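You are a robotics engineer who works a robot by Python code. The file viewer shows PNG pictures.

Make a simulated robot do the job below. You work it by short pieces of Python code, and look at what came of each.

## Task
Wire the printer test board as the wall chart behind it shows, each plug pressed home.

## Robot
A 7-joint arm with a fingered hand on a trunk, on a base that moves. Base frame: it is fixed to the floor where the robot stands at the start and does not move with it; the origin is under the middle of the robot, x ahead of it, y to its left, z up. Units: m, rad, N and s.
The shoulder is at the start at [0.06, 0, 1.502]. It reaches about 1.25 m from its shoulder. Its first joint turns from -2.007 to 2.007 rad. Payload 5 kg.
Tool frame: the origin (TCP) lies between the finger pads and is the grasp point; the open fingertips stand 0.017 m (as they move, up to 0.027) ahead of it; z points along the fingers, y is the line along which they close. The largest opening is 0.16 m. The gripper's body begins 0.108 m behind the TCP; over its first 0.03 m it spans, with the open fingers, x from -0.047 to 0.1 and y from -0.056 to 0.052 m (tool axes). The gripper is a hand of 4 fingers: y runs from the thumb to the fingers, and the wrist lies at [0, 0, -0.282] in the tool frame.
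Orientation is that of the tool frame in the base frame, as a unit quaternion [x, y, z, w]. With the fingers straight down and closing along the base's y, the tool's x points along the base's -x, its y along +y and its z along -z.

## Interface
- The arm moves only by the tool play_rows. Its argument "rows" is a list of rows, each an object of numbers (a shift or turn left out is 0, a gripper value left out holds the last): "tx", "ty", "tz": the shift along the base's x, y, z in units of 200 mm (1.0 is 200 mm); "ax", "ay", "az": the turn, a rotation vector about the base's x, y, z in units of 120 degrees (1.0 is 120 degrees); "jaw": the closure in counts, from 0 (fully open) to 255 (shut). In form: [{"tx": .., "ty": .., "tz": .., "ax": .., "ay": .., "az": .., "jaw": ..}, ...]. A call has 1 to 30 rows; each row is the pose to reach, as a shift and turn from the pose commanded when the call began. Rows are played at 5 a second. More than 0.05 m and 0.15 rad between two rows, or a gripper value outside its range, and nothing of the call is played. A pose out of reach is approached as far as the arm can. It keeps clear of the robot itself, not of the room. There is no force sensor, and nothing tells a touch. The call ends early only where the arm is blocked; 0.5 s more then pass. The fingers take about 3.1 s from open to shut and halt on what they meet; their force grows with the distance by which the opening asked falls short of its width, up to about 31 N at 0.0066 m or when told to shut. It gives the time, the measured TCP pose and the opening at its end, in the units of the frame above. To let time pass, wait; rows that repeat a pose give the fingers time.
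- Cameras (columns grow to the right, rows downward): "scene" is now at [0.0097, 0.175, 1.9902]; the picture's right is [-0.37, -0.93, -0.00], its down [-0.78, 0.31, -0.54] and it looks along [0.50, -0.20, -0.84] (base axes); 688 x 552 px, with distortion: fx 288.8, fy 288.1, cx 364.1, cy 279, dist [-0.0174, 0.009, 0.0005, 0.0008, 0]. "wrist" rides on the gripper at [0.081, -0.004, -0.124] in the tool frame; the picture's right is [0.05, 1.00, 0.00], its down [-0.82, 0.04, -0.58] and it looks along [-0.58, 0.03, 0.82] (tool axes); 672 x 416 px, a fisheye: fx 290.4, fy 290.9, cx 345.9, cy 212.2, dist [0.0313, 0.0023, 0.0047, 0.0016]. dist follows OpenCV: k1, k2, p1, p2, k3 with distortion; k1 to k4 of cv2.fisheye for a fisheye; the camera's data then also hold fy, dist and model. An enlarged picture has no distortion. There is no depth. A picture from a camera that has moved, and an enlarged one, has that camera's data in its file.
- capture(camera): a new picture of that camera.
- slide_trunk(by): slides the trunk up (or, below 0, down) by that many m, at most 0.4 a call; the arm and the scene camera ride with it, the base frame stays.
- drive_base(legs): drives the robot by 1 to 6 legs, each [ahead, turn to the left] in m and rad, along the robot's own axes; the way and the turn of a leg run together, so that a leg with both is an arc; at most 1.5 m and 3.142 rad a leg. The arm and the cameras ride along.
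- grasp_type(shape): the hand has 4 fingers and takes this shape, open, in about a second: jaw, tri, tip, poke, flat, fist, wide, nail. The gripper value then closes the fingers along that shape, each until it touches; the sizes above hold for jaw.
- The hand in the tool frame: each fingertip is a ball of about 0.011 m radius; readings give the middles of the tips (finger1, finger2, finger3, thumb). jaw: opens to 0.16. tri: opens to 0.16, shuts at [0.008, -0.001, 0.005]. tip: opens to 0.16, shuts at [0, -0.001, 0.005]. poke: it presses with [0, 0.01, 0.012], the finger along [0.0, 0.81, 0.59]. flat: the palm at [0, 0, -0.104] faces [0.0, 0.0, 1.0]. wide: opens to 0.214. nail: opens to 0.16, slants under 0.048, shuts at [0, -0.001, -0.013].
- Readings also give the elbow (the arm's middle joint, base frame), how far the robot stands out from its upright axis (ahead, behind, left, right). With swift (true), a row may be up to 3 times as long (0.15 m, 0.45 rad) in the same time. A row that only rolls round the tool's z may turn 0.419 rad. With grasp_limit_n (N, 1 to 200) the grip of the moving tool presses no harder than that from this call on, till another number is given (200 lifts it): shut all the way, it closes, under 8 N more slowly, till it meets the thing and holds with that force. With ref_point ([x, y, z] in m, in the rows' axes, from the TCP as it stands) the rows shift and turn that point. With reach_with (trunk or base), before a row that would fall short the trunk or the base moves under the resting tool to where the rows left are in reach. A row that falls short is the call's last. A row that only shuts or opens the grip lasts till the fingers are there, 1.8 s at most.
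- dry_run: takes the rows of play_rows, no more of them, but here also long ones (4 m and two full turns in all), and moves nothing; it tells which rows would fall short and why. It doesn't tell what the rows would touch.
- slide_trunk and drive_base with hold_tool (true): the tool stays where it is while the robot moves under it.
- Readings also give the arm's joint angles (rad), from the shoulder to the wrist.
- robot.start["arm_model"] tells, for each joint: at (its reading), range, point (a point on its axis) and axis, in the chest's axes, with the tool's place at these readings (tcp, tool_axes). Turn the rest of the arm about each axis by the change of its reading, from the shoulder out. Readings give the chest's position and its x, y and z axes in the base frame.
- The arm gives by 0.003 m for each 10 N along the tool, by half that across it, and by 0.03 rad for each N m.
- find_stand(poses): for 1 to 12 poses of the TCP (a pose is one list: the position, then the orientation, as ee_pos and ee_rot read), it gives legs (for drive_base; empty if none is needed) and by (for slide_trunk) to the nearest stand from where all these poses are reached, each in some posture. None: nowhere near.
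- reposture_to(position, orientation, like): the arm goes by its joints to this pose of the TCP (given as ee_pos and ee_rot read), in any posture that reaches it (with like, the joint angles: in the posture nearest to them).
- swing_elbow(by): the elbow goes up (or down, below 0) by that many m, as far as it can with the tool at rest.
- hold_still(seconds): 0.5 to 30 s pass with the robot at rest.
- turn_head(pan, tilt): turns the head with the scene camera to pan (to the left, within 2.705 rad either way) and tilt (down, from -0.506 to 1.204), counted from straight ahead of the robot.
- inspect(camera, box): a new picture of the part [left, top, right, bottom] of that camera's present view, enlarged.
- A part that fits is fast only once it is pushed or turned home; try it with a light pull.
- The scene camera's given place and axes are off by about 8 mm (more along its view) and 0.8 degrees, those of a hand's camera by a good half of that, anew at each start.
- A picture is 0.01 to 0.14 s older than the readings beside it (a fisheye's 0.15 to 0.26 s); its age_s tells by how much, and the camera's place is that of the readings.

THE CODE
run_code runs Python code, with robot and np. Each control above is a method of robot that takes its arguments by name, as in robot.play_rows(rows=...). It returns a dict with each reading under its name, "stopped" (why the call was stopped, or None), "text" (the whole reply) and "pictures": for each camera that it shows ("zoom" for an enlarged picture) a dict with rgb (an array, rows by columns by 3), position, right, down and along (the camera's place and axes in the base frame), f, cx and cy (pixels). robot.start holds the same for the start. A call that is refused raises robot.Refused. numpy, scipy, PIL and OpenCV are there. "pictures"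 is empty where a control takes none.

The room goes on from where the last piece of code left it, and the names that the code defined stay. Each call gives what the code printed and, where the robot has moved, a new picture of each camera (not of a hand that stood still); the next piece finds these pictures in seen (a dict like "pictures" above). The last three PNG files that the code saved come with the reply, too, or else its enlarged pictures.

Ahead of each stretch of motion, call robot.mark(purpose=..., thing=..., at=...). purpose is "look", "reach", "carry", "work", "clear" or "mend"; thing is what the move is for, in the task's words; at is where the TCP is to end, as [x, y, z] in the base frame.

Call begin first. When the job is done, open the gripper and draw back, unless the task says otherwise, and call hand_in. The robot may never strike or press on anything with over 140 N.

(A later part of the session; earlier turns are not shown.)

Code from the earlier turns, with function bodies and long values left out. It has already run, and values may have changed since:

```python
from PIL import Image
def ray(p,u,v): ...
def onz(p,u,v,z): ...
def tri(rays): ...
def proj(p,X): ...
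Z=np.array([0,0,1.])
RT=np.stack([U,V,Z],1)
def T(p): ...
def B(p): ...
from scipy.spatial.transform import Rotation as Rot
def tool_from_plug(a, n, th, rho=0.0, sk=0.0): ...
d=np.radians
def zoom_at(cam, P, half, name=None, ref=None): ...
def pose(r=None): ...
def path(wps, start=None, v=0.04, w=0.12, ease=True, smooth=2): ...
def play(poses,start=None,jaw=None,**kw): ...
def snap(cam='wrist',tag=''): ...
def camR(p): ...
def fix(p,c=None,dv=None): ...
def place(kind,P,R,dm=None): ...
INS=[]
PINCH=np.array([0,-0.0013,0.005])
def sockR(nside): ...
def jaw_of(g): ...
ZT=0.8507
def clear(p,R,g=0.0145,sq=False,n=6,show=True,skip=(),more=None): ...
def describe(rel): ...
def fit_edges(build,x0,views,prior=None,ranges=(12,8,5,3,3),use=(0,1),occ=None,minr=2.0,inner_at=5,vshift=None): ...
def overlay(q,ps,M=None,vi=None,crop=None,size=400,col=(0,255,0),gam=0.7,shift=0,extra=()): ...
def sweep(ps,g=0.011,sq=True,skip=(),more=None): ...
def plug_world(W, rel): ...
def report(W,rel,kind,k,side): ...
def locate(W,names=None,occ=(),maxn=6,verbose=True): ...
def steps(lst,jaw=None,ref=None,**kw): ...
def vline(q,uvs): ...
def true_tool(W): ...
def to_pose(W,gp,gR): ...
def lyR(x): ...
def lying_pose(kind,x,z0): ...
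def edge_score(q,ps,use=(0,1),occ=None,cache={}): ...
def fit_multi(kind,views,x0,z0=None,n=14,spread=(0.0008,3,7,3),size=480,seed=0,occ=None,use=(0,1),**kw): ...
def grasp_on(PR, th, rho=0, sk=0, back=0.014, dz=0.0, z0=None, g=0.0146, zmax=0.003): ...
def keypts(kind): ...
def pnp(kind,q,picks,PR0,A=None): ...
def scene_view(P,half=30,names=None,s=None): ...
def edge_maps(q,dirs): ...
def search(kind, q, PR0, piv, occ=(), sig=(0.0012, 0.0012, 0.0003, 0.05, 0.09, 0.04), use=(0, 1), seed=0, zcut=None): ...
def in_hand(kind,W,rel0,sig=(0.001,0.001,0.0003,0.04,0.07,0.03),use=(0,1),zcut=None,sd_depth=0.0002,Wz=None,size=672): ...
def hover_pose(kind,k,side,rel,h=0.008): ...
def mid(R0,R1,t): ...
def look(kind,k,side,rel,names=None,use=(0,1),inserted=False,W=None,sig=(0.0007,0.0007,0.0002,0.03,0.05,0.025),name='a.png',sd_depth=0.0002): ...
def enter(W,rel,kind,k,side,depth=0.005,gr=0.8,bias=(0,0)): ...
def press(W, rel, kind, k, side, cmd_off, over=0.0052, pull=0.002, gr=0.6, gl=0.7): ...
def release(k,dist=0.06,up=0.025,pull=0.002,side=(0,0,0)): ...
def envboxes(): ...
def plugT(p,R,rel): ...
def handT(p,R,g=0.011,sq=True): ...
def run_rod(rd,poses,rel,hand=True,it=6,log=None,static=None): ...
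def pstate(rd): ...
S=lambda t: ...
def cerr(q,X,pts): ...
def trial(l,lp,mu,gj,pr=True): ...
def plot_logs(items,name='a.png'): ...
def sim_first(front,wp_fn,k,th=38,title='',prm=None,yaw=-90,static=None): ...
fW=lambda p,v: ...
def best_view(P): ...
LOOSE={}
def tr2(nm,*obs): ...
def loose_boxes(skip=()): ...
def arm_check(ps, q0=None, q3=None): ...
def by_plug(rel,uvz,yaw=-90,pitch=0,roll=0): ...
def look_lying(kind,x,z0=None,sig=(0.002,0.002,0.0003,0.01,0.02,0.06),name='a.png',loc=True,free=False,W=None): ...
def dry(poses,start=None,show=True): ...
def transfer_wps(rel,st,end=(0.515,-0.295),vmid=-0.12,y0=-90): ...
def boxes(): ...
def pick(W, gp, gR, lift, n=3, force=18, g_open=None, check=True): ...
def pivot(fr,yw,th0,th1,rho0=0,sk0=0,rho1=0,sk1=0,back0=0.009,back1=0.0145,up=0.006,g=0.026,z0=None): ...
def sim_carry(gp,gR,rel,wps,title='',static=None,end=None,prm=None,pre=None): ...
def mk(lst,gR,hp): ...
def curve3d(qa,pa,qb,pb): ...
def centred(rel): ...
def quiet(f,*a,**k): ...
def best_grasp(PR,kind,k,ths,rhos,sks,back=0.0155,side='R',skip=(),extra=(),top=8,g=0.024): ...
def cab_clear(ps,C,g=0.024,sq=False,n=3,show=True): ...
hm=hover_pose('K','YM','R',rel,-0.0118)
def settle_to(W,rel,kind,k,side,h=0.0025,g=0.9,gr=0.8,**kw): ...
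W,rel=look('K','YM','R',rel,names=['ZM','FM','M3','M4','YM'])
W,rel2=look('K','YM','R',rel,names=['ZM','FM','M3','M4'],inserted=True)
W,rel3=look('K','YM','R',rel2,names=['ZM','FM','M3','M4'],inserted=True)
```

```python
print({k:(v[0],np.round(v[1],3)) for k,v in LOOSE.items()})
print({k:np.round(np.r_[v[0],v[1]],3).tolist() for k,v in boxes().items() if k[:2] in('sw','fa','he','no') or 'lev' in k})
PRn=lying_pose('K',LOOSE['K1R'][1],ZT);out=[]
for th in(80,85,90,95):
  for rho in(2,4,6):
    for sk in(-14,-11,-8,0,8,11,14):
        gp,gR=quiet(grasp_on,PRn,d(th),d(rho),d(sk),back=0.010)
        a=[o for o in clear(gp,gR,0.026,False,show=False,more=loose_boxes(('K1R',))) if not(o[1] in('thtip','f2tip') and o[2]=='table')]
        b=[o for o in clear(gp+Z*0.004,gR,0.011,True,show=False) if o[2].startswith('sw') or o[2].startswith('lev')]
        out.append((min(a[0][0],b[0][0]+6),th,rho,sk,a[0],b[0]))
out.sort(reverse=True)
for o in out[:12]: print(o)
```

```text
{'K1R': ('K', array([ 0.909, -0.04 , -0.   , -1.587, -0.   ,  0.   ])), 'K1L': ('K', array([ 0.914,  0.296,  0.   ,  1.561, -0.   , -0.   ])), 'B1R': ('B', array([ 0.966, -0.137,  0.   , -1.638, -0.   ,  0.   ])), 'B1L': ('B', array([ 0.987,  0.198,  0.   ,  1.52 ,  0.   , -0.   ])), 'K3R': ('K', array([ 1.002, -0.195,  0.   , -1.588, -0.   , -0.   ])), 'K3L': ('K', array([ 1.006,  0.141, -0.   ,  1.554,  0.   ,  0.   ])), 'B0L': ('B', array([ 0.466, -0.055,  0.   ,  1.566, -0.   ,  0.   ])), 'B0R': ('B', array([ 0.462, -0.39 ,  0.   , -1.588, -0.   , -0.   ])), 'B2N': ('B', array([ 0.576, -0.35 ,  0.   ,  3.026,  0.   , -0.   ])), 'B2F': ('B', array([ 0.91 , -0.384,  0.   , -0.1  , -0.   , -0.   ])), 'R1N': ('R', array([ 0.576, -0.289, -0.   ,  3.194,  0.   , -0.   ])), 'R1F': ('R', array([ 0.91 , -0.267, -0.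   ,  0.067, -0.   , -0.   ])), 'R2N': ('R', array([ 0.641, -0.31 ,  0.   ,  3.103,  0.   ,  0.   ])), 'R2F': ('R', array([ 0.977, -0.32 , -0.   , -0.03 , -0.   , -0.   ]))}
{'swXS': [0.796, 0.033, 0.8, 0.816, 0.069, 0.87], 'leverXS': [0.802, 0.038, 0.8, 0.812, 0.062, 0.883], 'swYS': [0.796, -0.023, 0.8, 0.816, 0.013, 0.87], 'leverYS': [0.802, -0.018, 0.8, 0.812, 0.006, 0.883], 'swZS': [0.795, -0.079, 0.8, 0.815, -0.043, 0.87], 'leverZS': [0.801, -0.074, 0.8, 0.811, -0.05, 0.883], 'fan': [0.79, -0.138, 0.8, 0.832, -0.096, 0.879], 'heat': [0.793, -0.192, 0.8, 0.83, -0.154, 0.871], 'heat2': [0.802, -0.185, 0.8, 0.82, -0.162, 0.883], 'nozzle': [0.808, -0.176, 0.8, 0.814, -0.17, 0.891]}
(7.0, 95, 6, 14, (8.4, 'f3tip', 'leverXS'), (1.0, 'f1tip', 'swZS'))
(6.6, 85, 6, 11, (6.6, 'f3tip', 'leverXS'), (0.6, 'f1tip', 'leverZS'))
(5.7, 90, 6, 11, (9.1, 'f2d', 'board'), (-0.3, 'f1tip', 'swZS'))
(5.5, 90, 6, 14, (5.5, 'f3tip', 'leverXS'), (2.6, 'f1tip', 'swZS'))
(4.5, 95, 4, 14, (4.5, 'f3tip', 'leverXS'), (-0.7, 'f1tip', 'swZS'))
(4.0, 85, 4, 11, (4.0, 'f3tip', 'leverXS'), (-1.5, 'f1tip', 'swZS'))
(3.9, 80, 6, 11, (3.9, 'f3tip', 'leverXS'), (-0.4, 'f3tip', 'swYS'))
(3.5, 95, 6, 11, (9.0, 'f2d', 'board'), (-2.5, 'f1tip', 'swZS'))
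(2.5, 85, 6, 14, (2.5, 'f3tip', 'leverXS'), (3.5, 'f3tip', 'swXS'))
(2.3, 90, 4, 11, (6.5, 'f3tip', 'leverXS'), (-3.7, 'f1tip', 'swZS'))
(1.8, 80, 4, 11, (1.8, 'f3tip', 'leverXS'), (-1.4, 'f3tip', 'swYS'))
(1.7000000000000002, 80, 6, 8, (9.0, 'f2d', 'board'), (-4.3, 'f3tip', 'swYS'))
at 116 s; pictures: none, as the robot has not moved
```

```python
def release_to(k,wps,thing,dist=0.07,up=0.02,pull=0.002,g1=0.019,g2=0.026,side=(0,0,0),go=True,at=None):
    p0,R0=pose();bt=-R0[:,2];st=(p0+Z*pull,R0);sd=B(side)
    f=lambda t:(p0+bt*dist*t+(Z*up+sd)*t**1.3,R0)
    ps=[f(0),f(0.03),f(0.15),f(0.42)]+path([f(1)]+list(wps),f(0.42),ease=False)
    ps=ps[:-1]+[((ps[-1][0]*0.75+ps[-2][0]*0.25),mid(ps[-2][1],ps[-1][1],0.75)),ps[-1],ps[-1]]
    jw=[jaw_of(g1)]*4+[jaw_of(g2)]*(len(ps)-4)
    INS.append(k);sweep(ps[3:],g2,False,more=loose_boxes());arm_check(ps);ok=dry(ps,st);print(len(ps),'rows',ok)
    if not(ok and go): INS.pop();return ps
    robot.mark(purpose='clear',thing=k+' plug',at=list(f(1)[0]))
    if not wps: return play(ps,st,jw)
    n=4+int(np.argmin([np.linalg.norm(p-f(1)[0]) for p,R in ps[4:]]))+1
    play(ps[:n],st,jw[:n])
    robot.mark(purpose='reach',thing=thing,at=list(ps[-1][0] if at is None else at))
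    return play(ps[n:],ps[n-1],jw[n:])
gp,gR=grasp_on(PRn,d(92),d(5),d(13),back=0.010);clear(gp,gR,0.026,False,5,more=loose_boxes(('K1R',)))
R0=pose()[1];wps=[(B([0.81,0.08,1.0]),mid(R0,gR,0.45)),(gp+B([-0.008,0.012,0.065]),gR),(gp+Z*0.02,gR)]
ps=release_to('YM',wps,'third black lead',go=False,dist=0.08,up=0.015)
```

```text
pinch over axis mm 6.6, finger3 over table mm 32.6, hand elevation 85
   [(-0.3, 'thtip', 'table'), (4.2, 'f2tip', 'table'), (5.9, 'f3tip', 'leverXS'), (8.6, 'f2d', 'board'), (10.6, 'f1tip', 'YS')]
  min clearance [((12.3, 'thtip', 'K1R'), 10), ((12.3, 'thtip', 'K1R'), 11), ((17.1, 'f1tip', 'bootM2'), 0)]
  wrist max z near shelf 1.266 max u 0.93 max v 0.06
15 rows True
at 116 s; pictures: scene, wrist
```

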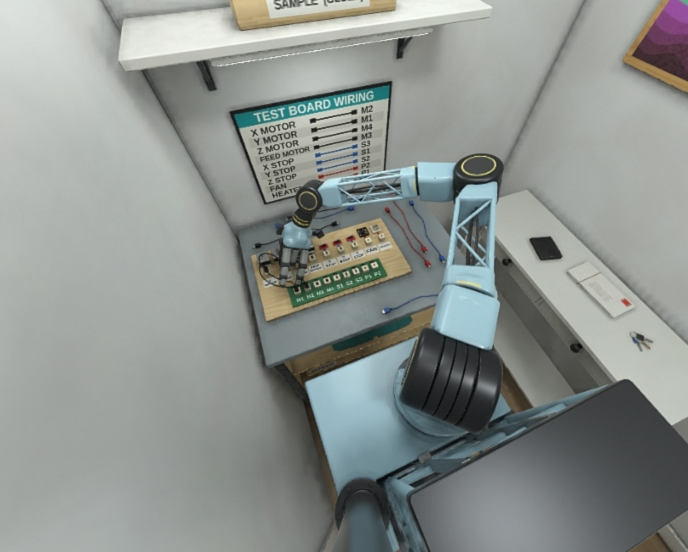

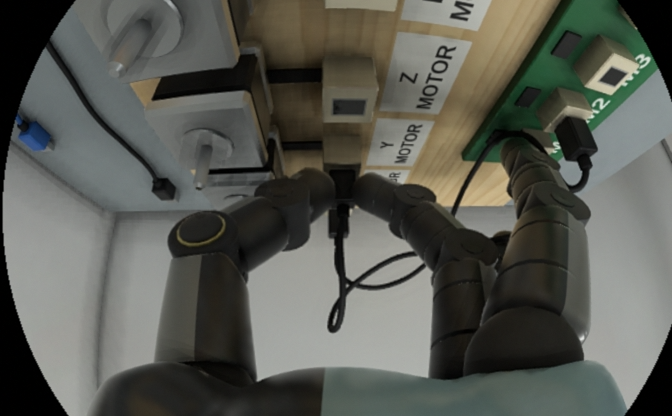

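```python
r=release_to('YM',[],'',dist=0.085,up=0.015)
z=zoom_at('scene',B([0.70,0.19,0.93]),60,'b.png')
```

```text
min clearance [((18.9, 'f1tip', 'bootM2'), 0), ((36.3, 'thtip', 'shaftZM'), 1), ((51.5, 'thtip', 'shaftZM'), 2)]
  wrist max z near shelf 1.229 max u 0.783 max v 0.06
8 rows True
t 117.6 stop None uvz [0.7659 0.1661 0.9902] gap 0.0261 q [0.866, 1.477, 1.445, 1.89, -1.11, 1.002, -2.262] elbow [ 0.51 -0.35  1.29] chest z 1.252
 err mm [ 2.   1.7 -0.8] rot [ 0.0017 -0.002   0.0023]
at 118 s; pictures: scene, wrist, b.png
```

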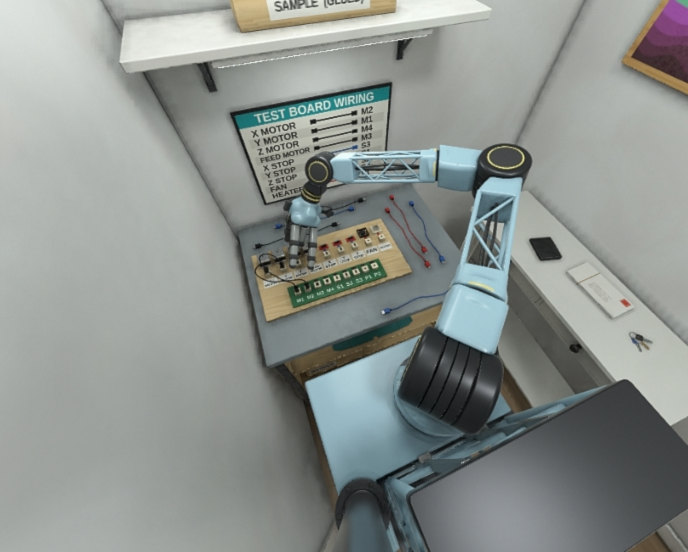

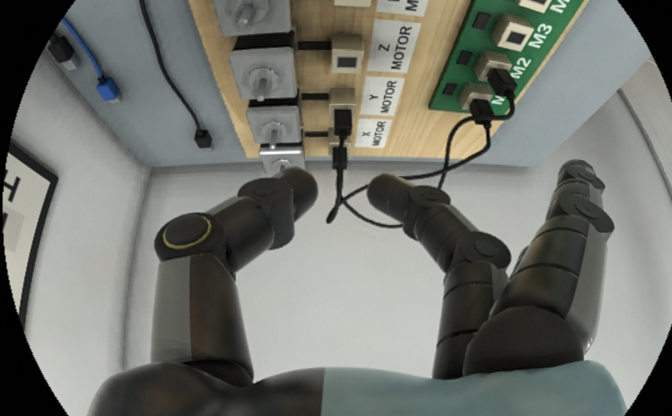

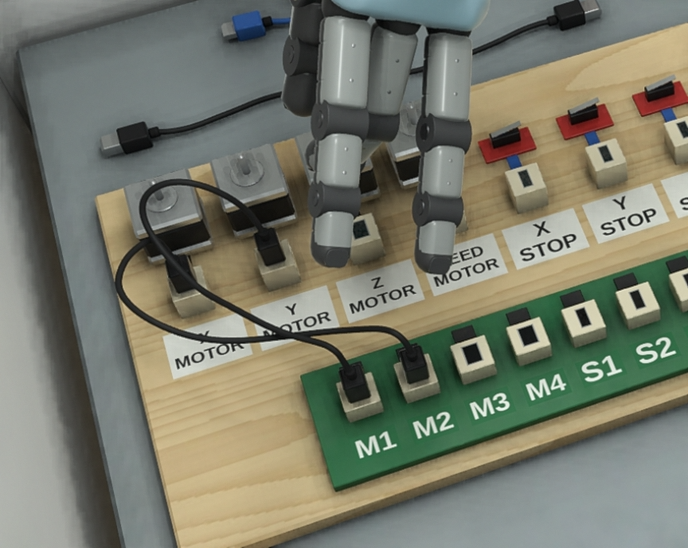

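```python
st=pose();wps=[(B([0.82,0.07,0.995]),mid(st[1],gR,0.5)),(gp+B([-0.008,0.012,0.06]),gR),(gp+Z*0.018,gR)]
ps=path(wps,st);ps+=[ps[-1]];sweep(ps,0.026,False,more=loose_boxes())
if dry(ps,st):
    robot.mark(purpose='reach',thing='plug of the Z MOTOR lead',at=list(gp))
    play(ps,st,jaw_of(0.026))
    W,x,PR=look_lying('K',LOOSE['K1R'][1],sig=(0.002,0.002,0.0005,0.04,0.06,0.04))
```

```text
min clearance [((10.9, 'thtip', 'K1R'), 9), ((10.9, 'thtip', 'K1R'), 10), ((18.8, 'thtip', 'K1R'), 8)]
t 120.0 stop None uvz [ 0.9069 -0.03    0.8869] gap 0.0263 q [0.686, 1.403, 1.176, 1.424, -1.236, 1.239, -2.267] elbow [ 0.56 -0.28  1.32] chest z 1.254
 err mm [-2.1 -0.4 -0.7] rot [0.0051 0.0033 0.0032]
cam  S1:7/0.06 M4:10/0.09 dv [-0.11 -0.75  0.49 -0.07 -0.03 -1.13] sd [0.86 0.57 0.73]
search 0.70 (next 0.69) [ 4.7 -0.1 -1.  14.8 -7.1 19.4]
search 0.76 (next -) [ 0.  -0.  -0.6  4.5 -7.7 -0.1]
plug front [ 0.9096 -0.0445  0.8571] yaw,pitch,roll [-89.9  -0.9   1.1] lift mm -1.2
at 120 s; pictures: scene, wrist, a.png
```

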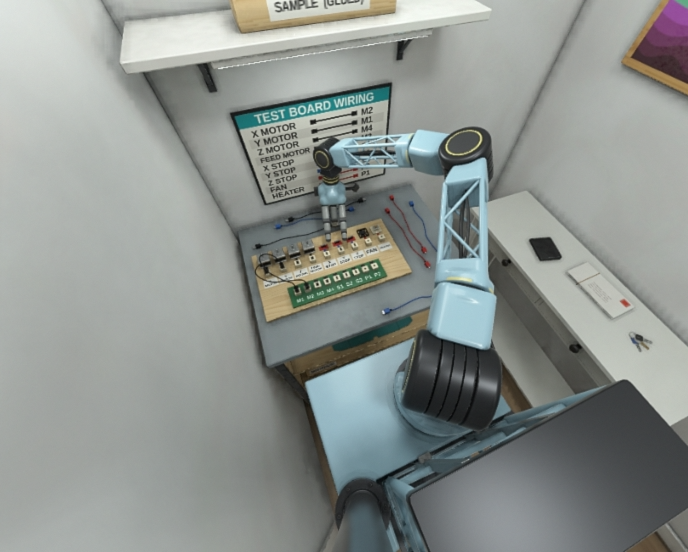

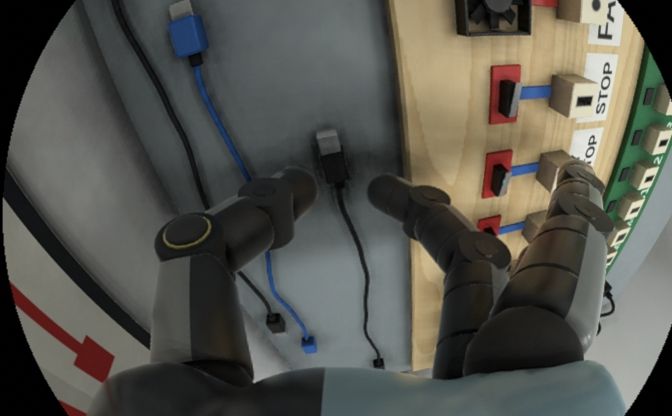

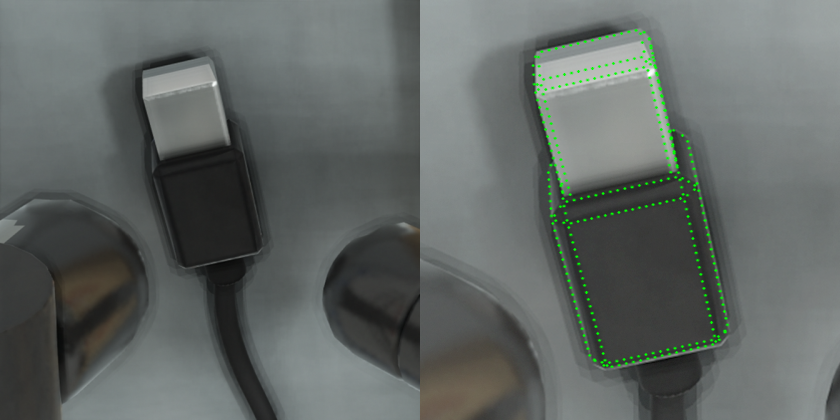

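```python
locate(W,['ZS','FAN','S1','S2','S3','YS'])
x0=x.copy();x0[4]=d(8)
W,x,PR=look_lying('K',x0,sig=(0.002,0.002,0.0005,0.04,0.08,0.04),W=W,loc=False)
out=[]
for th in(88,92,96):
  for rho in(4,5):
    for sk in(11,13,15):
      for bk in(0.010,0.012):
        gp,gR=quiet(grasp_on,PR,d(th),d(rho),d(sk),back=bk)
        a=[o for o in clear(gp,gR,0.026,False,show=False,more=loose_boxes(('K1R',))) if not(o[1] in('thtip','f2tip') and o[2]=='table')]
        b=[o for o in clear(gp+Z*0.004,gR,0.011,True,show=False) if o[2].startswith('lev')]
        out.append((min(a[0][0],b[0][0]+3),th,rho,sk,bk,a[0],b[0]))
out.sort(reverse=True)
for o in out[:8]: print(o)
zoom_at('wrist',B([0.966,-0.135,0.858]),56,'b.png',W);WB1=zoom_at('wrist',B([0.966,-0.135,0.858]),40,'b.png',W)
```

```text
cam  FAN:12/2.80 S2:6/0.03 S3:7/0.04 dv [-0.03  0.05  0.64  0.82 -2.19  0.44] sd [0.84 0.55 0.45]
search 0.76 (next 0.69) [   0.1   -0.2   -0.1   -3.5 -169.1    3.6]
search 0.78 (next -) [ 0.   0.   0.4 -9.   0.7  1.9]
plug front [ 0.9098 -0.0446  0.8584] yaw,pitch,roll [-89.7  -1.7   0.4] lift mm -0.0
(3.8, 92, 5, 15, 0.012, (3.8, 'f3tip', 'leverXS'), (2.2, 'f1d', 'leverZS'))
(3.3, 92, 5, 15, 0.01, (5.2, 'f3tip', 'leverXS'), (0.3, 'f1d', 'leverZS'))
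(3.1, 96, 5, 15, 0.012, (6.2, 'f3tip', 'leverXS'), (0.1, 'f1dip', 'leverZS'))
(3.0, 92, 4, 15, 0.01, (3.9, 'f3tip', 'leverXS'), (-0.0, 'f1d', 'leverZS'))
(2.9, 88, 5, 15, 0.01, (2.9, 'f3tip', 'leverXS'), (0.8, 'f1tip', 'leverZS'))
(2.4, 92, 4, 15, 0.012, (2.4, 'f3tip', 'leverXS'), (1.2, 'f1dip', 'leverZS'))
(2.3, 96, 5, 15, 0.01, (7.5, 'f3tip', 'leverXS'), (-0.7, 'f1d', 'leverZS'))
(2.3, 88, 5, 13, 0.012, (5.3, 'f3tip', 'leverXS'), (-0.7, 'f1tip', 'leverZS'))
at 120 s; pictures: a.png, b.png
```

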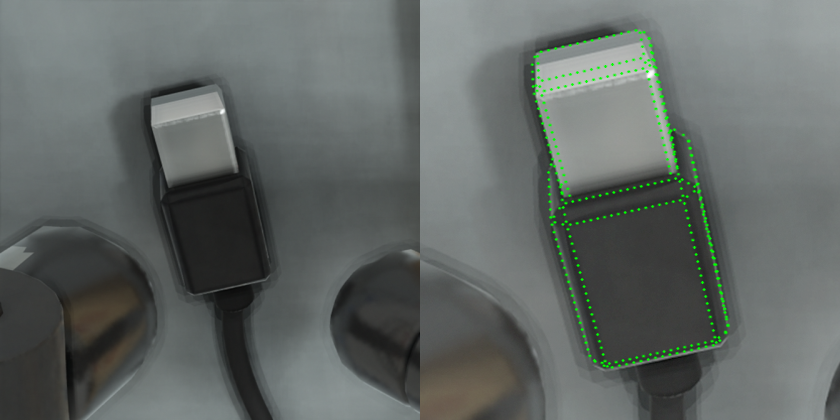

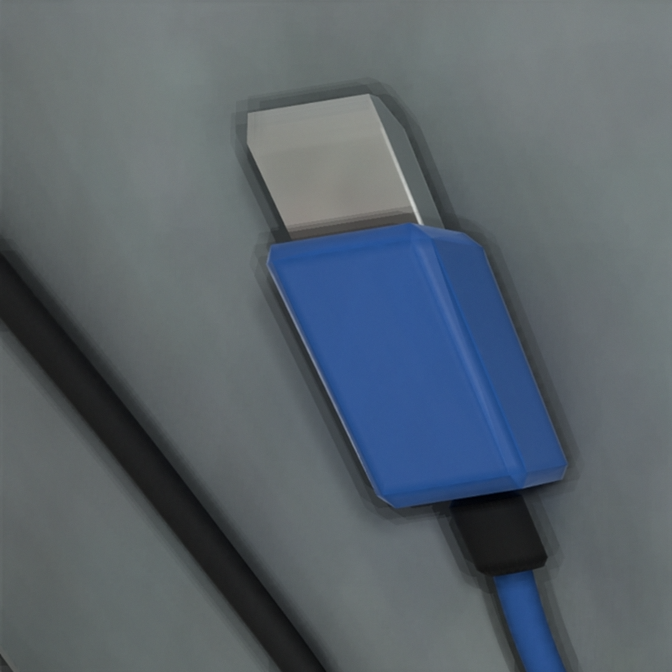

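```python
WB1q=fix(WB1,None,W['dv'])
gp,gR=grasp_on(PR,d(92),d(5),d(15),back=0.011);rel=(gR.T@(PR[0]-gp),gR.T@PR[1])
wps=transfer_wps(rel,T(PR[0])[:2]);lift=path(wps,(gp,gR));sweep(lift[1:],0.011,True);arm_check(lift);print(len(lift),dry(lift))
it=sim_carry(gp,gR,rel,wps,'K1',end=(0.914,0.296));plot_logs([it],'a.png')
for i,l in enumerate(it[1]):
    if i%2==0: print(i,np.round(T(l[4]),3),np.round(l[1][0],3))
```

```text
pinch over axis mm 6.1, finger3 over table mm 29.7, hand elevation 86
  min clearance [((0.8, 'thtip', 'table'), 26), ((12.3, 'thtip', 'table'), 25), ((34.0, 'f1tip', 'leverYS'), 0)]
  wrist max z near shelf 1.408 max u 0.928 max v -0.041
28 True
K1 | front [0.513 0.039 0.858] yaw 90 pitch -3 wide-tilt 0 apex 0.859 | free: front [0.513 0.039 0.858] yaw 90 pitch -3 wide-tilt 0 apex 0.859 maxF 0.15
0 [ 0.909 -0.033  0.869] [0.913 0.29  0.858]
2 [ 0.908 -0.03   0.924] [0.913 0.285 0.858]
4 [ 0.895 -0.07   0.993] [0.913 0.221 0.857]
6 [ 0.886 -0.101  1.063] [0.912 0.14  0.86 ]
8 [ 0.869 -0.116  1.129] [0.899 0.003 0.863]
10 [ 0.809 -0.118  1.19 ] [ 0.833 -0.023  0.927]
12 [ 0.737 -0.116  1.203] [ 0.756 -0.018  0.943]
14 [ 0.65  -0.105  1.205] [ 0.661 -0.006  0.945]
16 [ 0.576 -0.094  1.206] [0.579 0.005 0.946]
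18 [ 0.528 -0.09   1.153] [0.529 0.006 0.884]
20 [ 0.509 -0.103  1.084] [0.521 0.015 0.863]
22 [ 0.512 -0.165  1.028] [0.521 0.014 0.862]
24 [ 0.514 -0.223  0.969] [0.522 0.011 0.862]
26 [ 0.514 -0.271  0.906] [0.518 0.044 0.858]
28 [ 0.514 -0.284  0.87 ] [0.513 0.039 0.858]
at 120 s; pictures: scene, wrist, a.png
```

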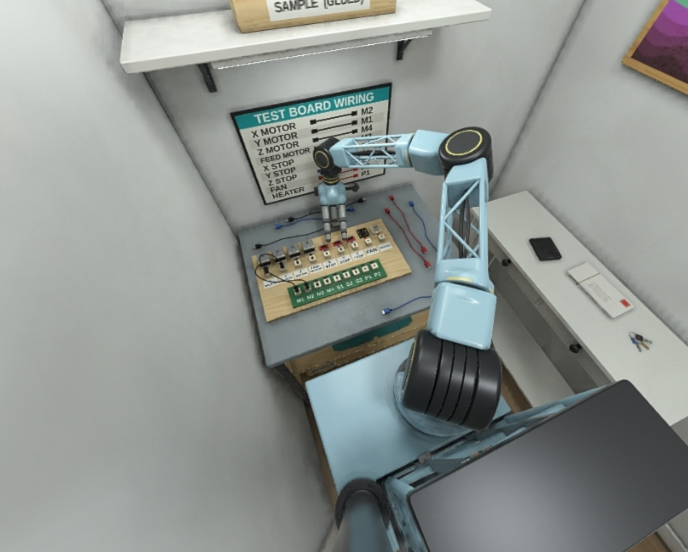

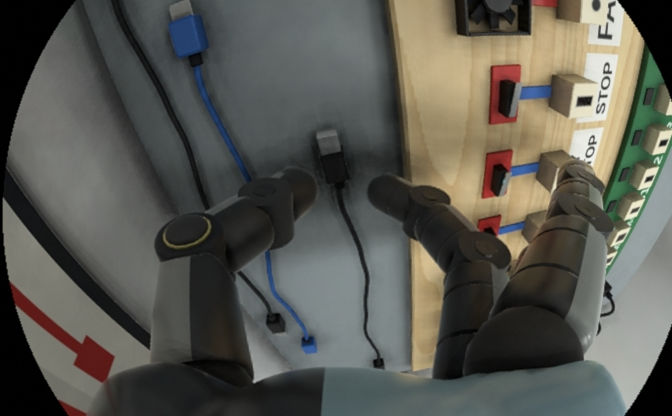

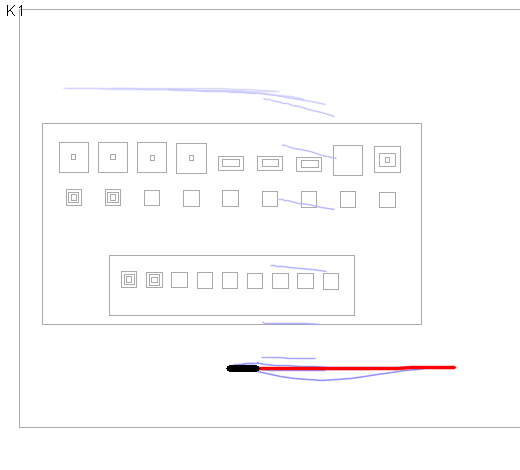

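```python
lift=path(wps[:5],(gp,gR));lift+=[lift[-1]]
robot.mark(purpose='carry',thing='Z MOTOR lead',at=list(wps[-1][0]))
r=pick(W,gp,gR,lift)
del LOOSE['K1R'],LOOSE['K1L']
W=snap();rel,im=in_hand('K',W,centred(rel),sig=(0.0015,0.0015,0.0005,0.08,0.12,0.12));Image.fromarray(im).save('a.png');print(W['rd']['fingertips'])
```

```text
t 126.1 stop None uvz [ 0.5671 -0.0909  1.2052] gap 0.0124 q [1.6, 1.424, 1.829, 2.129, -0.632, 1.36, -2.365] elbow [ 0.18 -0.49  1.33] chest z 1.2523
 err mm [-2.4  2.9 -0.5] rot [ 0.0008 -0.0085 -0.0043]
search 0.53 (next 0.52) [  -1.9    0.3    0.5  -52.5   -7.7 -133.2]
d [ -0.06  -0.09  -0.04   9.13 -20.45 -11.8 ] depth -0.0 rms 0.66 n 248
 theta 94.4 rho 2.6 skew 6.6  pinch in plug mm [-9.4 -0.3  5.6] tip in tool [20.9  -4.27  9.  ]
[[0.0309, 0.0989, 0.003], [0.0004, 0.0153, 0.006], [-0.03, 0.0969, 0.0041], [0.0, -0.0177, 0.0029]]
at 126 s; pictures: scene, wrist, a.png
```

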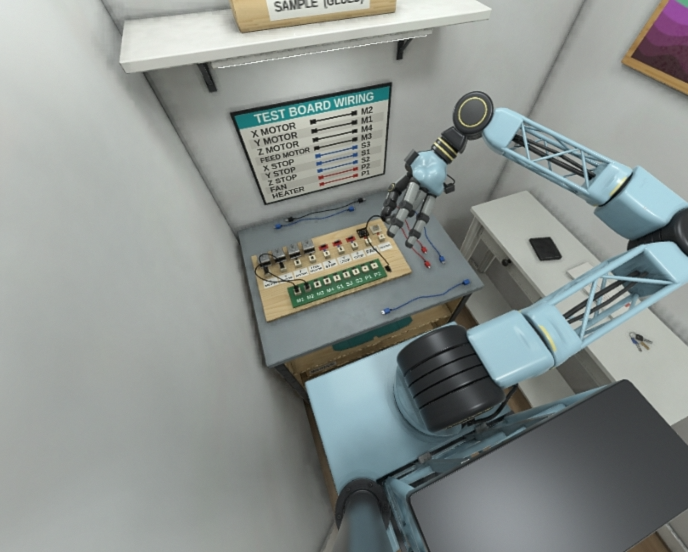

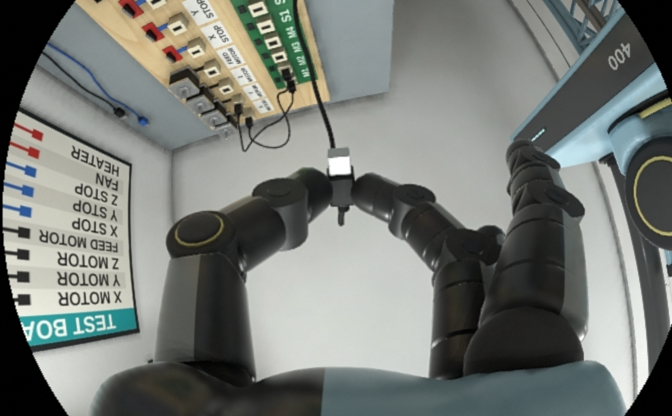

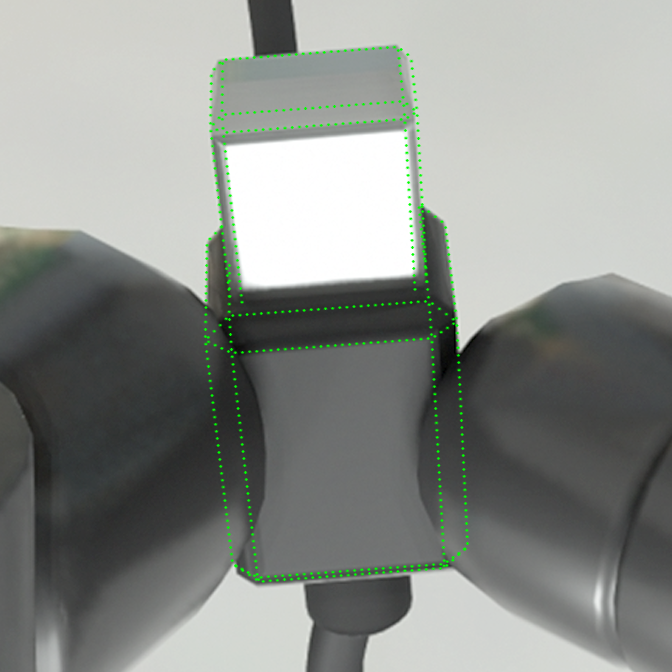

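```python
z=zoom_at('scene',B([0.79,0.0,0.88]),28,'b.png')
import time;t0=time.time()
def Fpath(v0,vs,u0=0.515,k=1.0):
    vl=v0+0.33
    return [(u0+0.015,v0-0.005,0.915,0.02),(0.69,v0+0.075,0.955,0.1),(0.735,vl-0.115,0.96,0.3),(0.69,vl+0.0,0.99,0.6),(0.61,vs-0.06,1.0,0.9),(0.635,vs-0.035,0.96,1)]
items=[]
for v0 in(-0.295,-0.34,-0.385):
    for u0 in(0.50,):
        items.append(sim_first((u0,v0),Fpath(v0,0.0875,u0),'M4',th=33,title='%.3f %.3f'%(u0,v0)))
plot_logs(items,'a.png');print(time.time()-t0)
```

```text
0.500 -0.295 | front [0.499 0.006 0.857] yaw -85 pitch 13 wide-tilt 0 apex 0.965 | free: front [0.499 0.006 0.857] yaw -85 pitch 13 wide-tilt 0 apex 0.965 maxF 0.08
0.500 -0.340 | front [ 0.5   -0.037  0.858] yaw -95 pitch -1 wide-tilt 0 apex 0.947 | free: front [ 0.5   -0.039  0.857] yaw -84 pitch 13 wide-tilt 0 apex 0.963 maxF 0.20
0.500 -0.385 | front [ 0.498 -0.08   0.857] yaw -88 pitch 13 wide-tilt 0 apex 0.959 | free: front [ 0.498 -0.08   0.857] yaw -89 pitch 14 wide-tilt 0 apex 0.960 maxF 0.41
15.97741174697876
at 131 s; pictures: b.png, a.png
```

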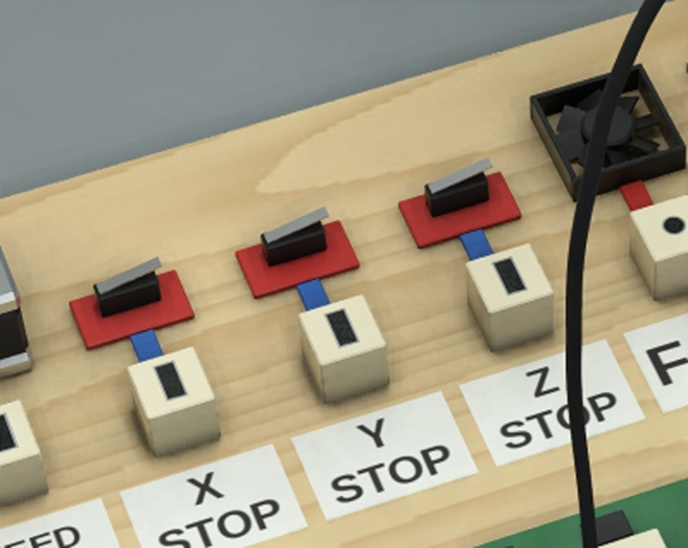

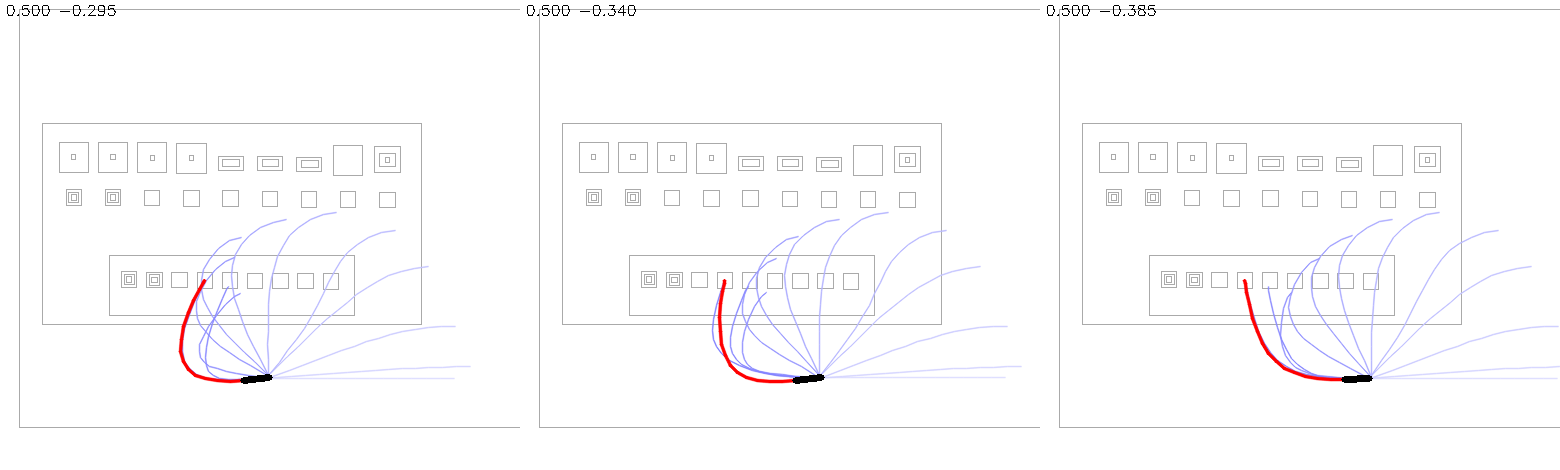

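```python
s=snap('scene');qs=fix(s)
for zz in(0.92,0.94,0.96): print(zz,T(onz(qs,389,269,zz)))
print(proj(qs,B([0.579,0.005,0.946])))
z=zoom_at('scene',B([0.579,-0.02,0.99]),50,'b.png',qs)
```

```text
0.92 [ 0.5834 -0.1228  0.92  ]
0.94 [ 0.5715 -0.1156  0.94  ]
0.96 [ 0.5597 -0.1084  0.96  ]
[354.9393 277.6287]
at 132 s; pictures: b.png
```

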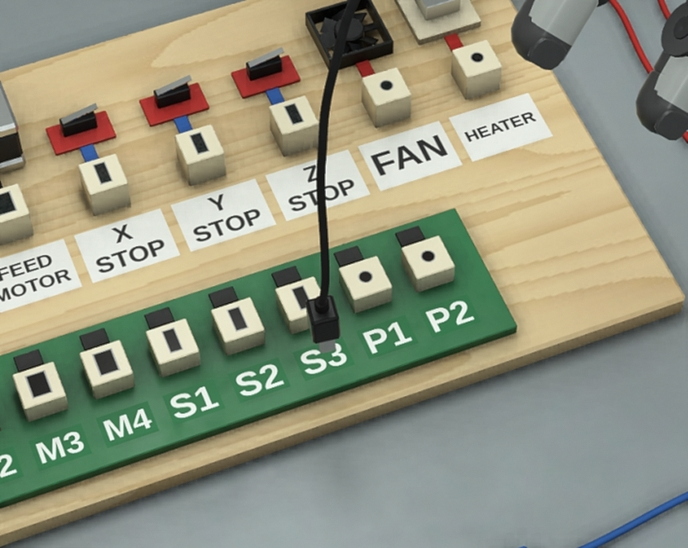

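```python
ims=[]
for i in range(3):
    z=zoom_at('scene',B([0.579,-0.0,0.95]),30,None,qs);ims.append(z['rgb'][::2,::2]);print(z['reading'].get('time'));time.sleep(0.4)
Image.fromarray(np.hstack(ims)).save('a.png');qz=fix(z)
```

```text
None
None
None
at 132 s; pictures: a.png
```

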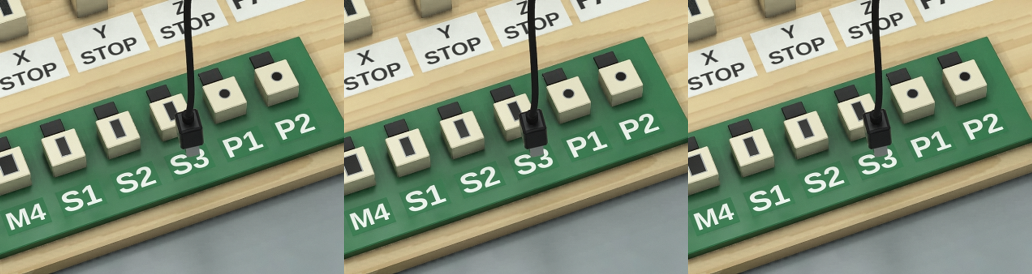

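```python
for zz in(0.91,0.93,0.95): print(zz,T(onz(qz,382,292,zz)))
st=pose();wps=transfer_wps(rel,(0.91,-0.04),end=(0.515,-0.31))[5:]
ps=path(wps[:-1]+[(wps[-1][0]+Z*0.008,wps[-1][1])],st,v=0.035);ps+=[ps[-1]];sweep(ps,0.011,True,more=loose_boxes());print(len(ps))
if dry(ps,st):
    play(ps,st,255,grasp_limit_n=18)
    W=snap();rel,im=in_hand('K',W,rel,sig=(0.001,0.001,0.0005,0.04,0.08,0.06));Image.fromarray(im).save('a.png')
    Pp,Rp=plug_world(W,rel);print(T(Pp),np.degrees(Rot.from_matrix(RT.T@Rp).as_euler('ZYX')));clear(*pose(),0.011,True,4,more=loose_boxes())
```

```text
0.91 [ 0.5954 -0.0167  0.91  ]
0.93 [ 0.5834 -0.0121  0.93  ]
0.95 [ 0.5714 -0.0076  0.95  ]
  min clearance [((8.9, 'thtip', 'table'), 13), ((8.9, 'thtip', 'table'), 14), ((18.2, 'thtip', 'table'), 12)]
15
t 135.3 stop None uvz [ 0.5168 -0.3022  0.8781] gap 0.0001 q [1.703, 1.436, 1.267, 2.218, -1.557, 1.25, -2.546] elbow [ 0.13 -0.5   1.31] chest z 1.2526
 err mm [ 3.2 -1.5  0.8] rot [-0.0035  0.0048  0.0034]
search 0.14 (next 0.14) [ -2.1   0.8   0.1 -12.3  -6.  -77.4]
d [ 0.07 -0.01  0.05 -0.25 -9.81 -1.  ] depth 0.0 rms 0.1 n 6
 theta 95.1 rho 2.0 skew 2.1  pinch in plug mm [-7.8  0.6  4.6] tip in tool [19.46 -1.55  7.9 ]
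[ 0.5178 -0.3097  0.8681] [-94.3164  -1.0784  -0.8915]
   [(9.6, 'thtip', 'table'), (11.5, 'f2tip', 'table'), (16.6, 'f1tip', 'table'), (19.0, 'f3tip', 'table')]
at 135 s; pictures: scene, wrist, a.png
```

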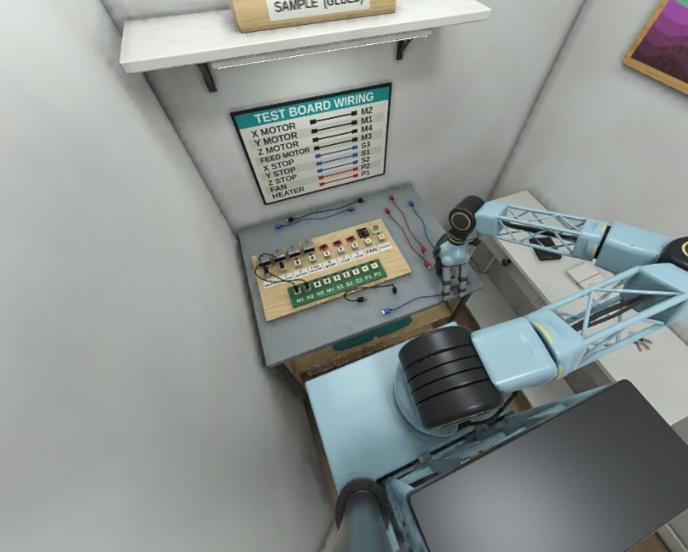

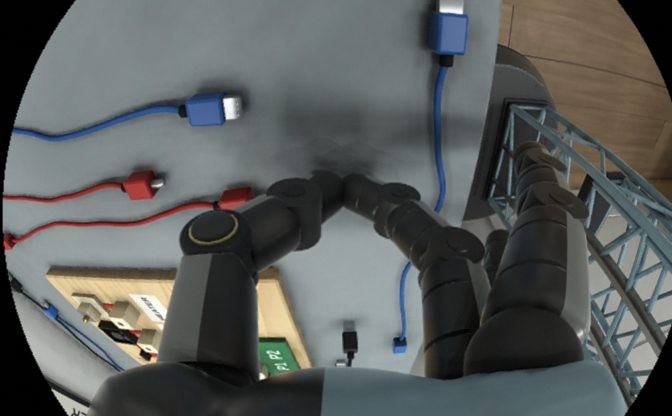

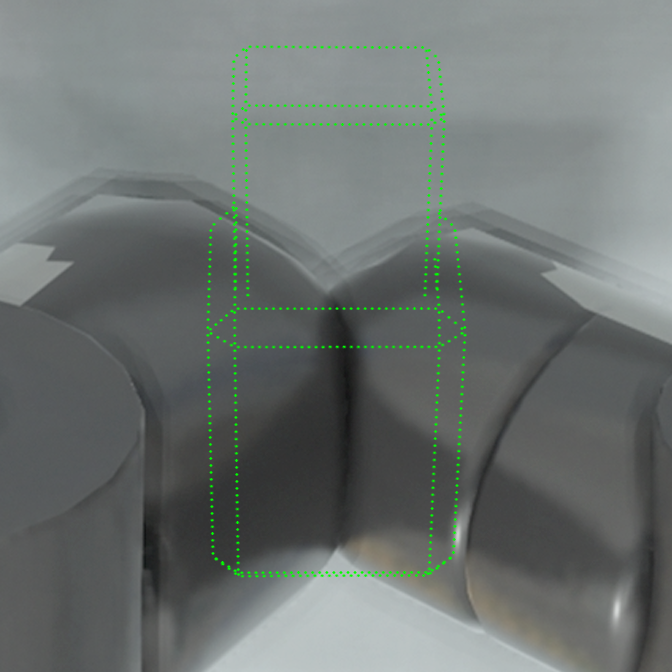

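```python
s=snap('scene');q=scene_view(B([0.535,-0.04,0.858]),36,names=['M3','M4','S1','S2','S3','P1','P2','ZS','FAN','HEAT','YS'],s=s)
Image.fromarray(q['rgb']).save('a.png');qd=q
Wz=zoom_at('wrist',B([0.53,-0.08,0.858]),40,'b.png',W)
```

```text
scene ['M3', 'M4', 'S1', 'S2', 'S3', 'P1', 'P2', 'ZS', 'FAN', 'HEAT', 'YS'] [-0.   -0.08 -0.12  0.13  0.23  0.22]
at 135 s; pictures: a.png, b.png
```

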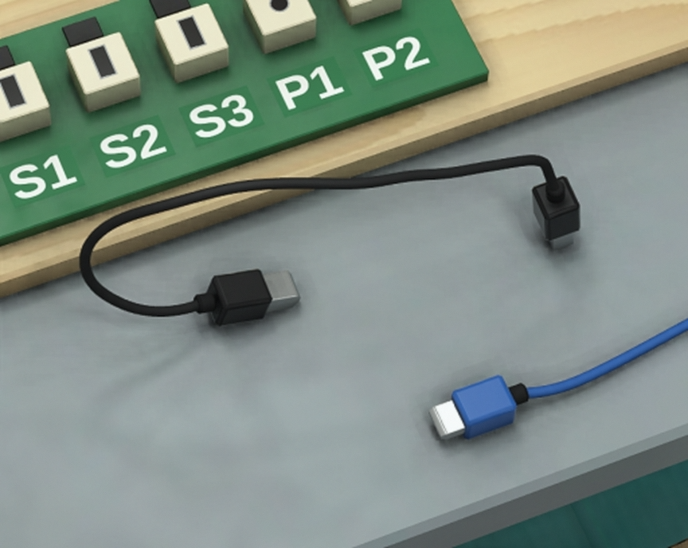

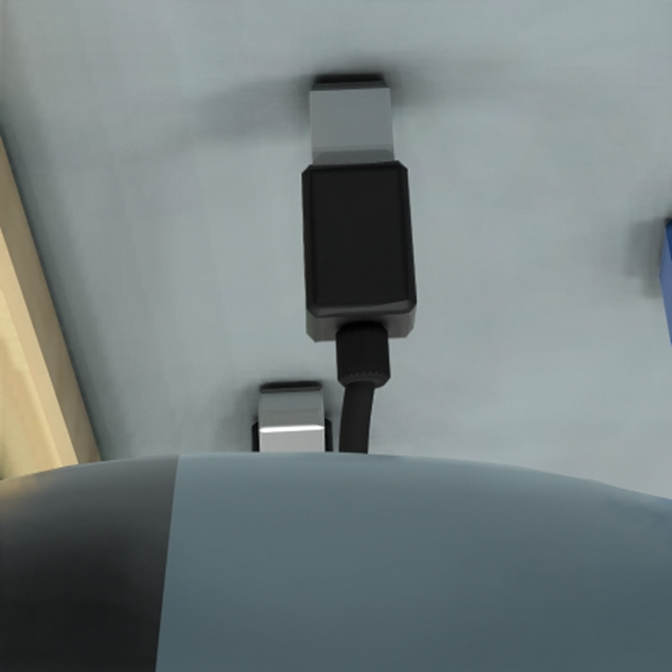

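```python
qw=fix(Wz);print(T(onz(qw,350,86,ZT)),T(onz(qd,563,247,ZT)))
a=tri([ray(qw,362,322),ray(qd,556,193)]);print('rear centre',T(a[0]),a[1])
a2=tri([ray(qw,354,163),ray(qd,566,236)]);print('front edge',T(a2[0]),a2[1])
z2=scene_view(B([0.515,-0.11,0.868]),14,names=['M3','M4','S1','S2','S3','P1','P2','ZS','FAN','HEAT','YS'],s=s)
z3=scene_view(B([0.53,-0.0,0.86]),14,names=['M3','M4','S1','S2','S3','P1','P2','ZS','FAN','HEAT','YS'],s=s)
Image.fromarray(np.hstack([z2['rgb'],z3['rgb']])).save('a.png')
```

```text
[ 0.5229 -0.1229  0.8507] [ 0.5177 -0.1229  0.8507]
rear centre [ 0.5234 -0.1196  0.8833] [0.000321120180455054, 0.0003211201804551849]
front edge [ 0.5201 -0.1225  0.8608] [0.0031322315673230536, 0.003132231567322939]
scene ['M3', 'M4', 'S1', 'S2', 'S3', 'P1', 'P2', 'ZS', 'FAN', 'HEAT', 'YS'] [-0.   -0.08 -0.12  0.13  0.23  0.22]
scene ['M3', 'M4', 'S1', 'S2', 'S3', 'P1', 'P2', 'ZS', 'FAN', 'HEAT', 'YS'] [-0.   -0.08 -0.12  0.13  0.23  0.22]
at 135 s; pictures: a.png
```

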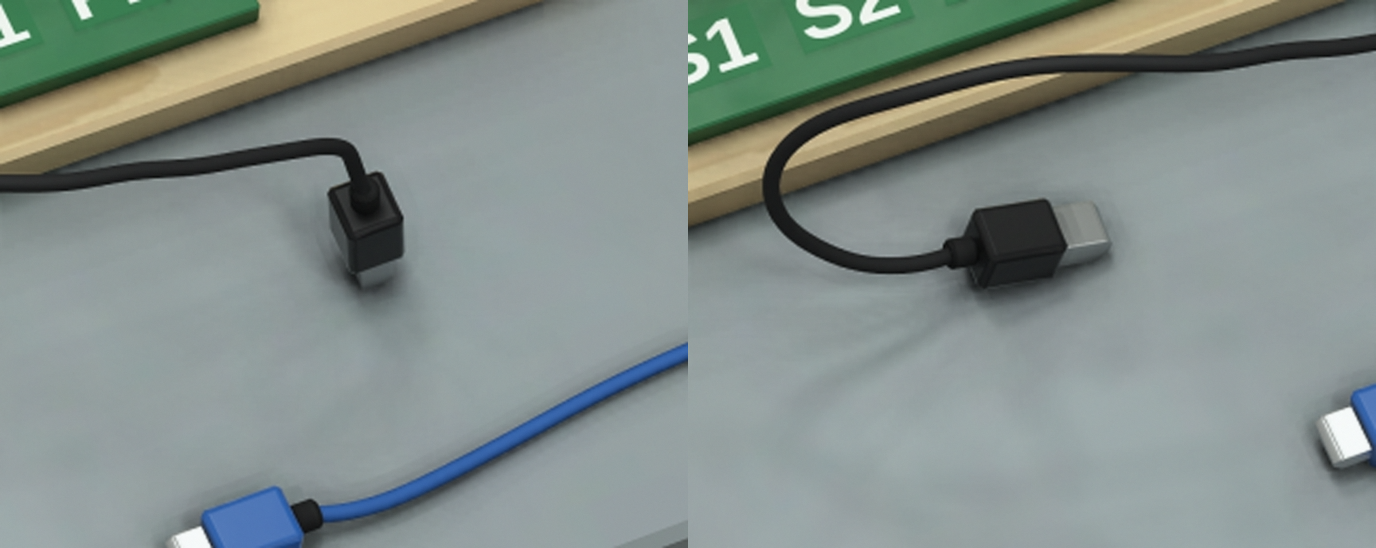

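```python
PRs=(B([0.523,-0.119,ZT+0.0118]),sockR('R'))
PRs=search('K',qw,PRs,PRs[0]+Z*0.006,(),(0.002,0.002,0.0005,0.08,0.08,0.06));print(T(PRs[0]),np.degrees(T(Rot.from_matrix(PRs[1]@sockR('R').T).as_rotvec())))
Image.fromarray(np.hstack([overlay(qw,place('K',*PRs),size=420),overlay(z2,place('K',*PRs),size=420)])).save('b.png')
def grasp_up(PR,th,rho=0,sk=0,back=0.015,off=0.001):
    Pp,Rp=PR;R=tool_from_plug(Rp[:,0],Rp[:,2],th,rho,sk);return Pp-Rp[:,0]*back+Rp[:,2]*off-R@PINCH,R
gp,gR=grasp_up(PRs,d(32));rel=(gR.T@(PRs[0]-gp),gR.T@PRs[1]);describe(rel)
clear(gp,gR,0.03,False,4,more=loose_boxes());clear(gp,gR,0.011,True,4,more=loose_boxes())
st=pose();hv=(gp-gR[:,2]*0.028,gR)
ps=path([(B([0.519,-0.25,0.905]),mid(st[1],gR,0.35)),(gp-gR[:,2]*0.045+B([0,-0.015,0]),gR),hv],st);ps+=[ps[-1]];sweep(ps,0.03,False,more=loose_boxes());print(len(ps))
if dry(ps,st):
    robot.mark(purpose='mend',thing='slipped plug of the Z MOTOR lead',at=list(gp))
    play(ps,st,jaw_of(0.03))
```

```text
search 0.62 (next -) [ -0.6  -0.3  -0.4  45.3 -95.1  -1.2]
[ 0.5233 -0.1197  0.8632] [-5.4474  0.1146 -2.5967]
 theta 32.0 rho -0.0 skew 0.0  pinch in plug mm [-15.  -0.   1.] tip in tool [13.09 -1.3  27.83]
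   [(15.6, 'thtip', 'table'), (15.9, 'f2tip', 'table'), (16.5, 'thtip', 'board'), (23.6, 'thd', 'pcb')]
   [(4.0, 'f1tip', 'table'), (15.6, 'thtip', 'table'), (15.9, 'f2tip', 'table'), (23.2, 'thdip', 'board')]
  min clearance [((16.5, 'thtip', 'R1Nb'), 0), ((33.0, 'thtip', 'table'), 1), ((33.6, 'thtip', 'board'), 6)]
8
t 137.3 stop None uvz [ 0.5205 -0.1342  0.9103] gap 0.0294 q [1.707, 1.588, 1.353, 2.337, -1.351, 1.141, -2.553] elbow [ 0.13 -0.5   1.24] chest z 1.2524
 err mm [-0.7 -0.2  2.5] rot [0.0024 0.0006 0.001 ]
at 137 s; pictures: scene, wrist, b.png
```

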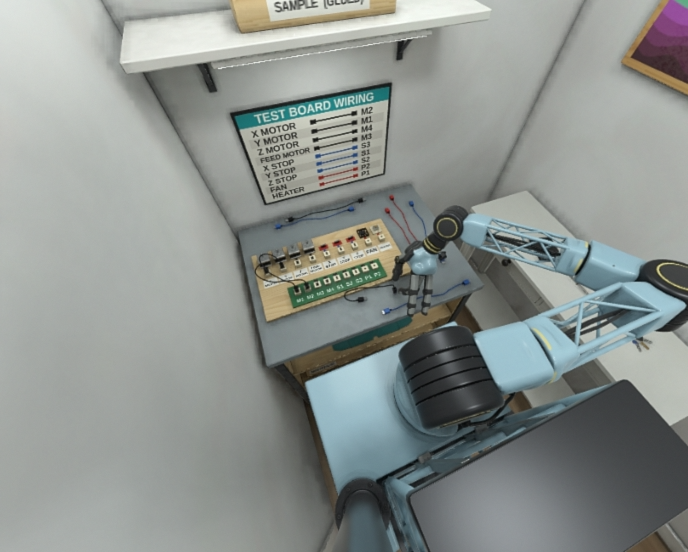

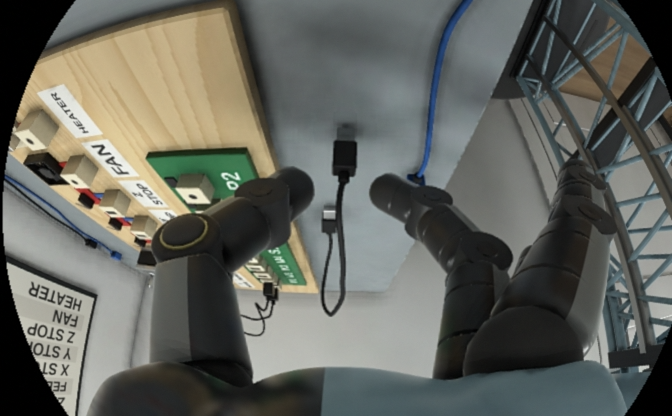

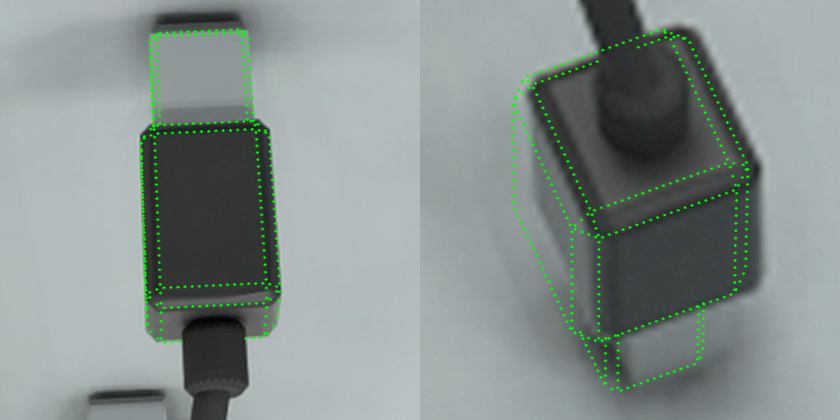

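```python
W=snap();Wz=zoom_at('wrist',PRs[0]+Z*0.006,56,None,W);W['z']=Wz;locate(W,['P2','HEAT','FAN','ZS']);qw=fix(Wz,None,W['dv'])
PR0=(B([0.523,-0.1205,ZT+0.0118]),sockR('R'))
PR1=search('K',qw,PR0,PR0[0]+Z*0.006,(),(0.0015,0.002,0.001,0.08,0.08,0.06))
def pose6(PR0,x): return PR0[0]+x[:3],Rot.from_rotvec(x[3:]).as_matrix()@PR0[1]
x,sd,M,rms=fit_edges(lambda x:place('K',*pose6(PR1,x)),np.zeros(6),[qw],prior=lambda x:np.r_[x[:3]/0.001,x[3:]/0.05],ranges=(5,4,3))
PRs=pose6(PR1,x);print(T(PRs[0]),np.degrees(T(Rot.from_matrix(PRs[1]@sockR('R').T).as_rotvec())),rms,min(p[:,2].min() for p in place('K',*PRs)[:2])-ZT)
Image.fromarray(np.hstack([overlay(qw,place('K',*PRs),size=480),overlay(z2,place('K',*PRs),size=480)])).save('a.png')
```

```text
cam  P2:25/0.06 ZS:18/0.14 dv [-0.78  0.42  0.62  0.38  0.89  1.91] sd [0.44 0.37 0.76]
search 0.63 (next 0.59) [  -1.2    1.    -1.8   44.5 -137.    -3.2]
[ 0.5219 -0.1233  0.8658] [-5.7328  0.2231 -2.7972] 0.6001709573215102 0.0029752843703446663
at 137 s; pictures: a.png
```

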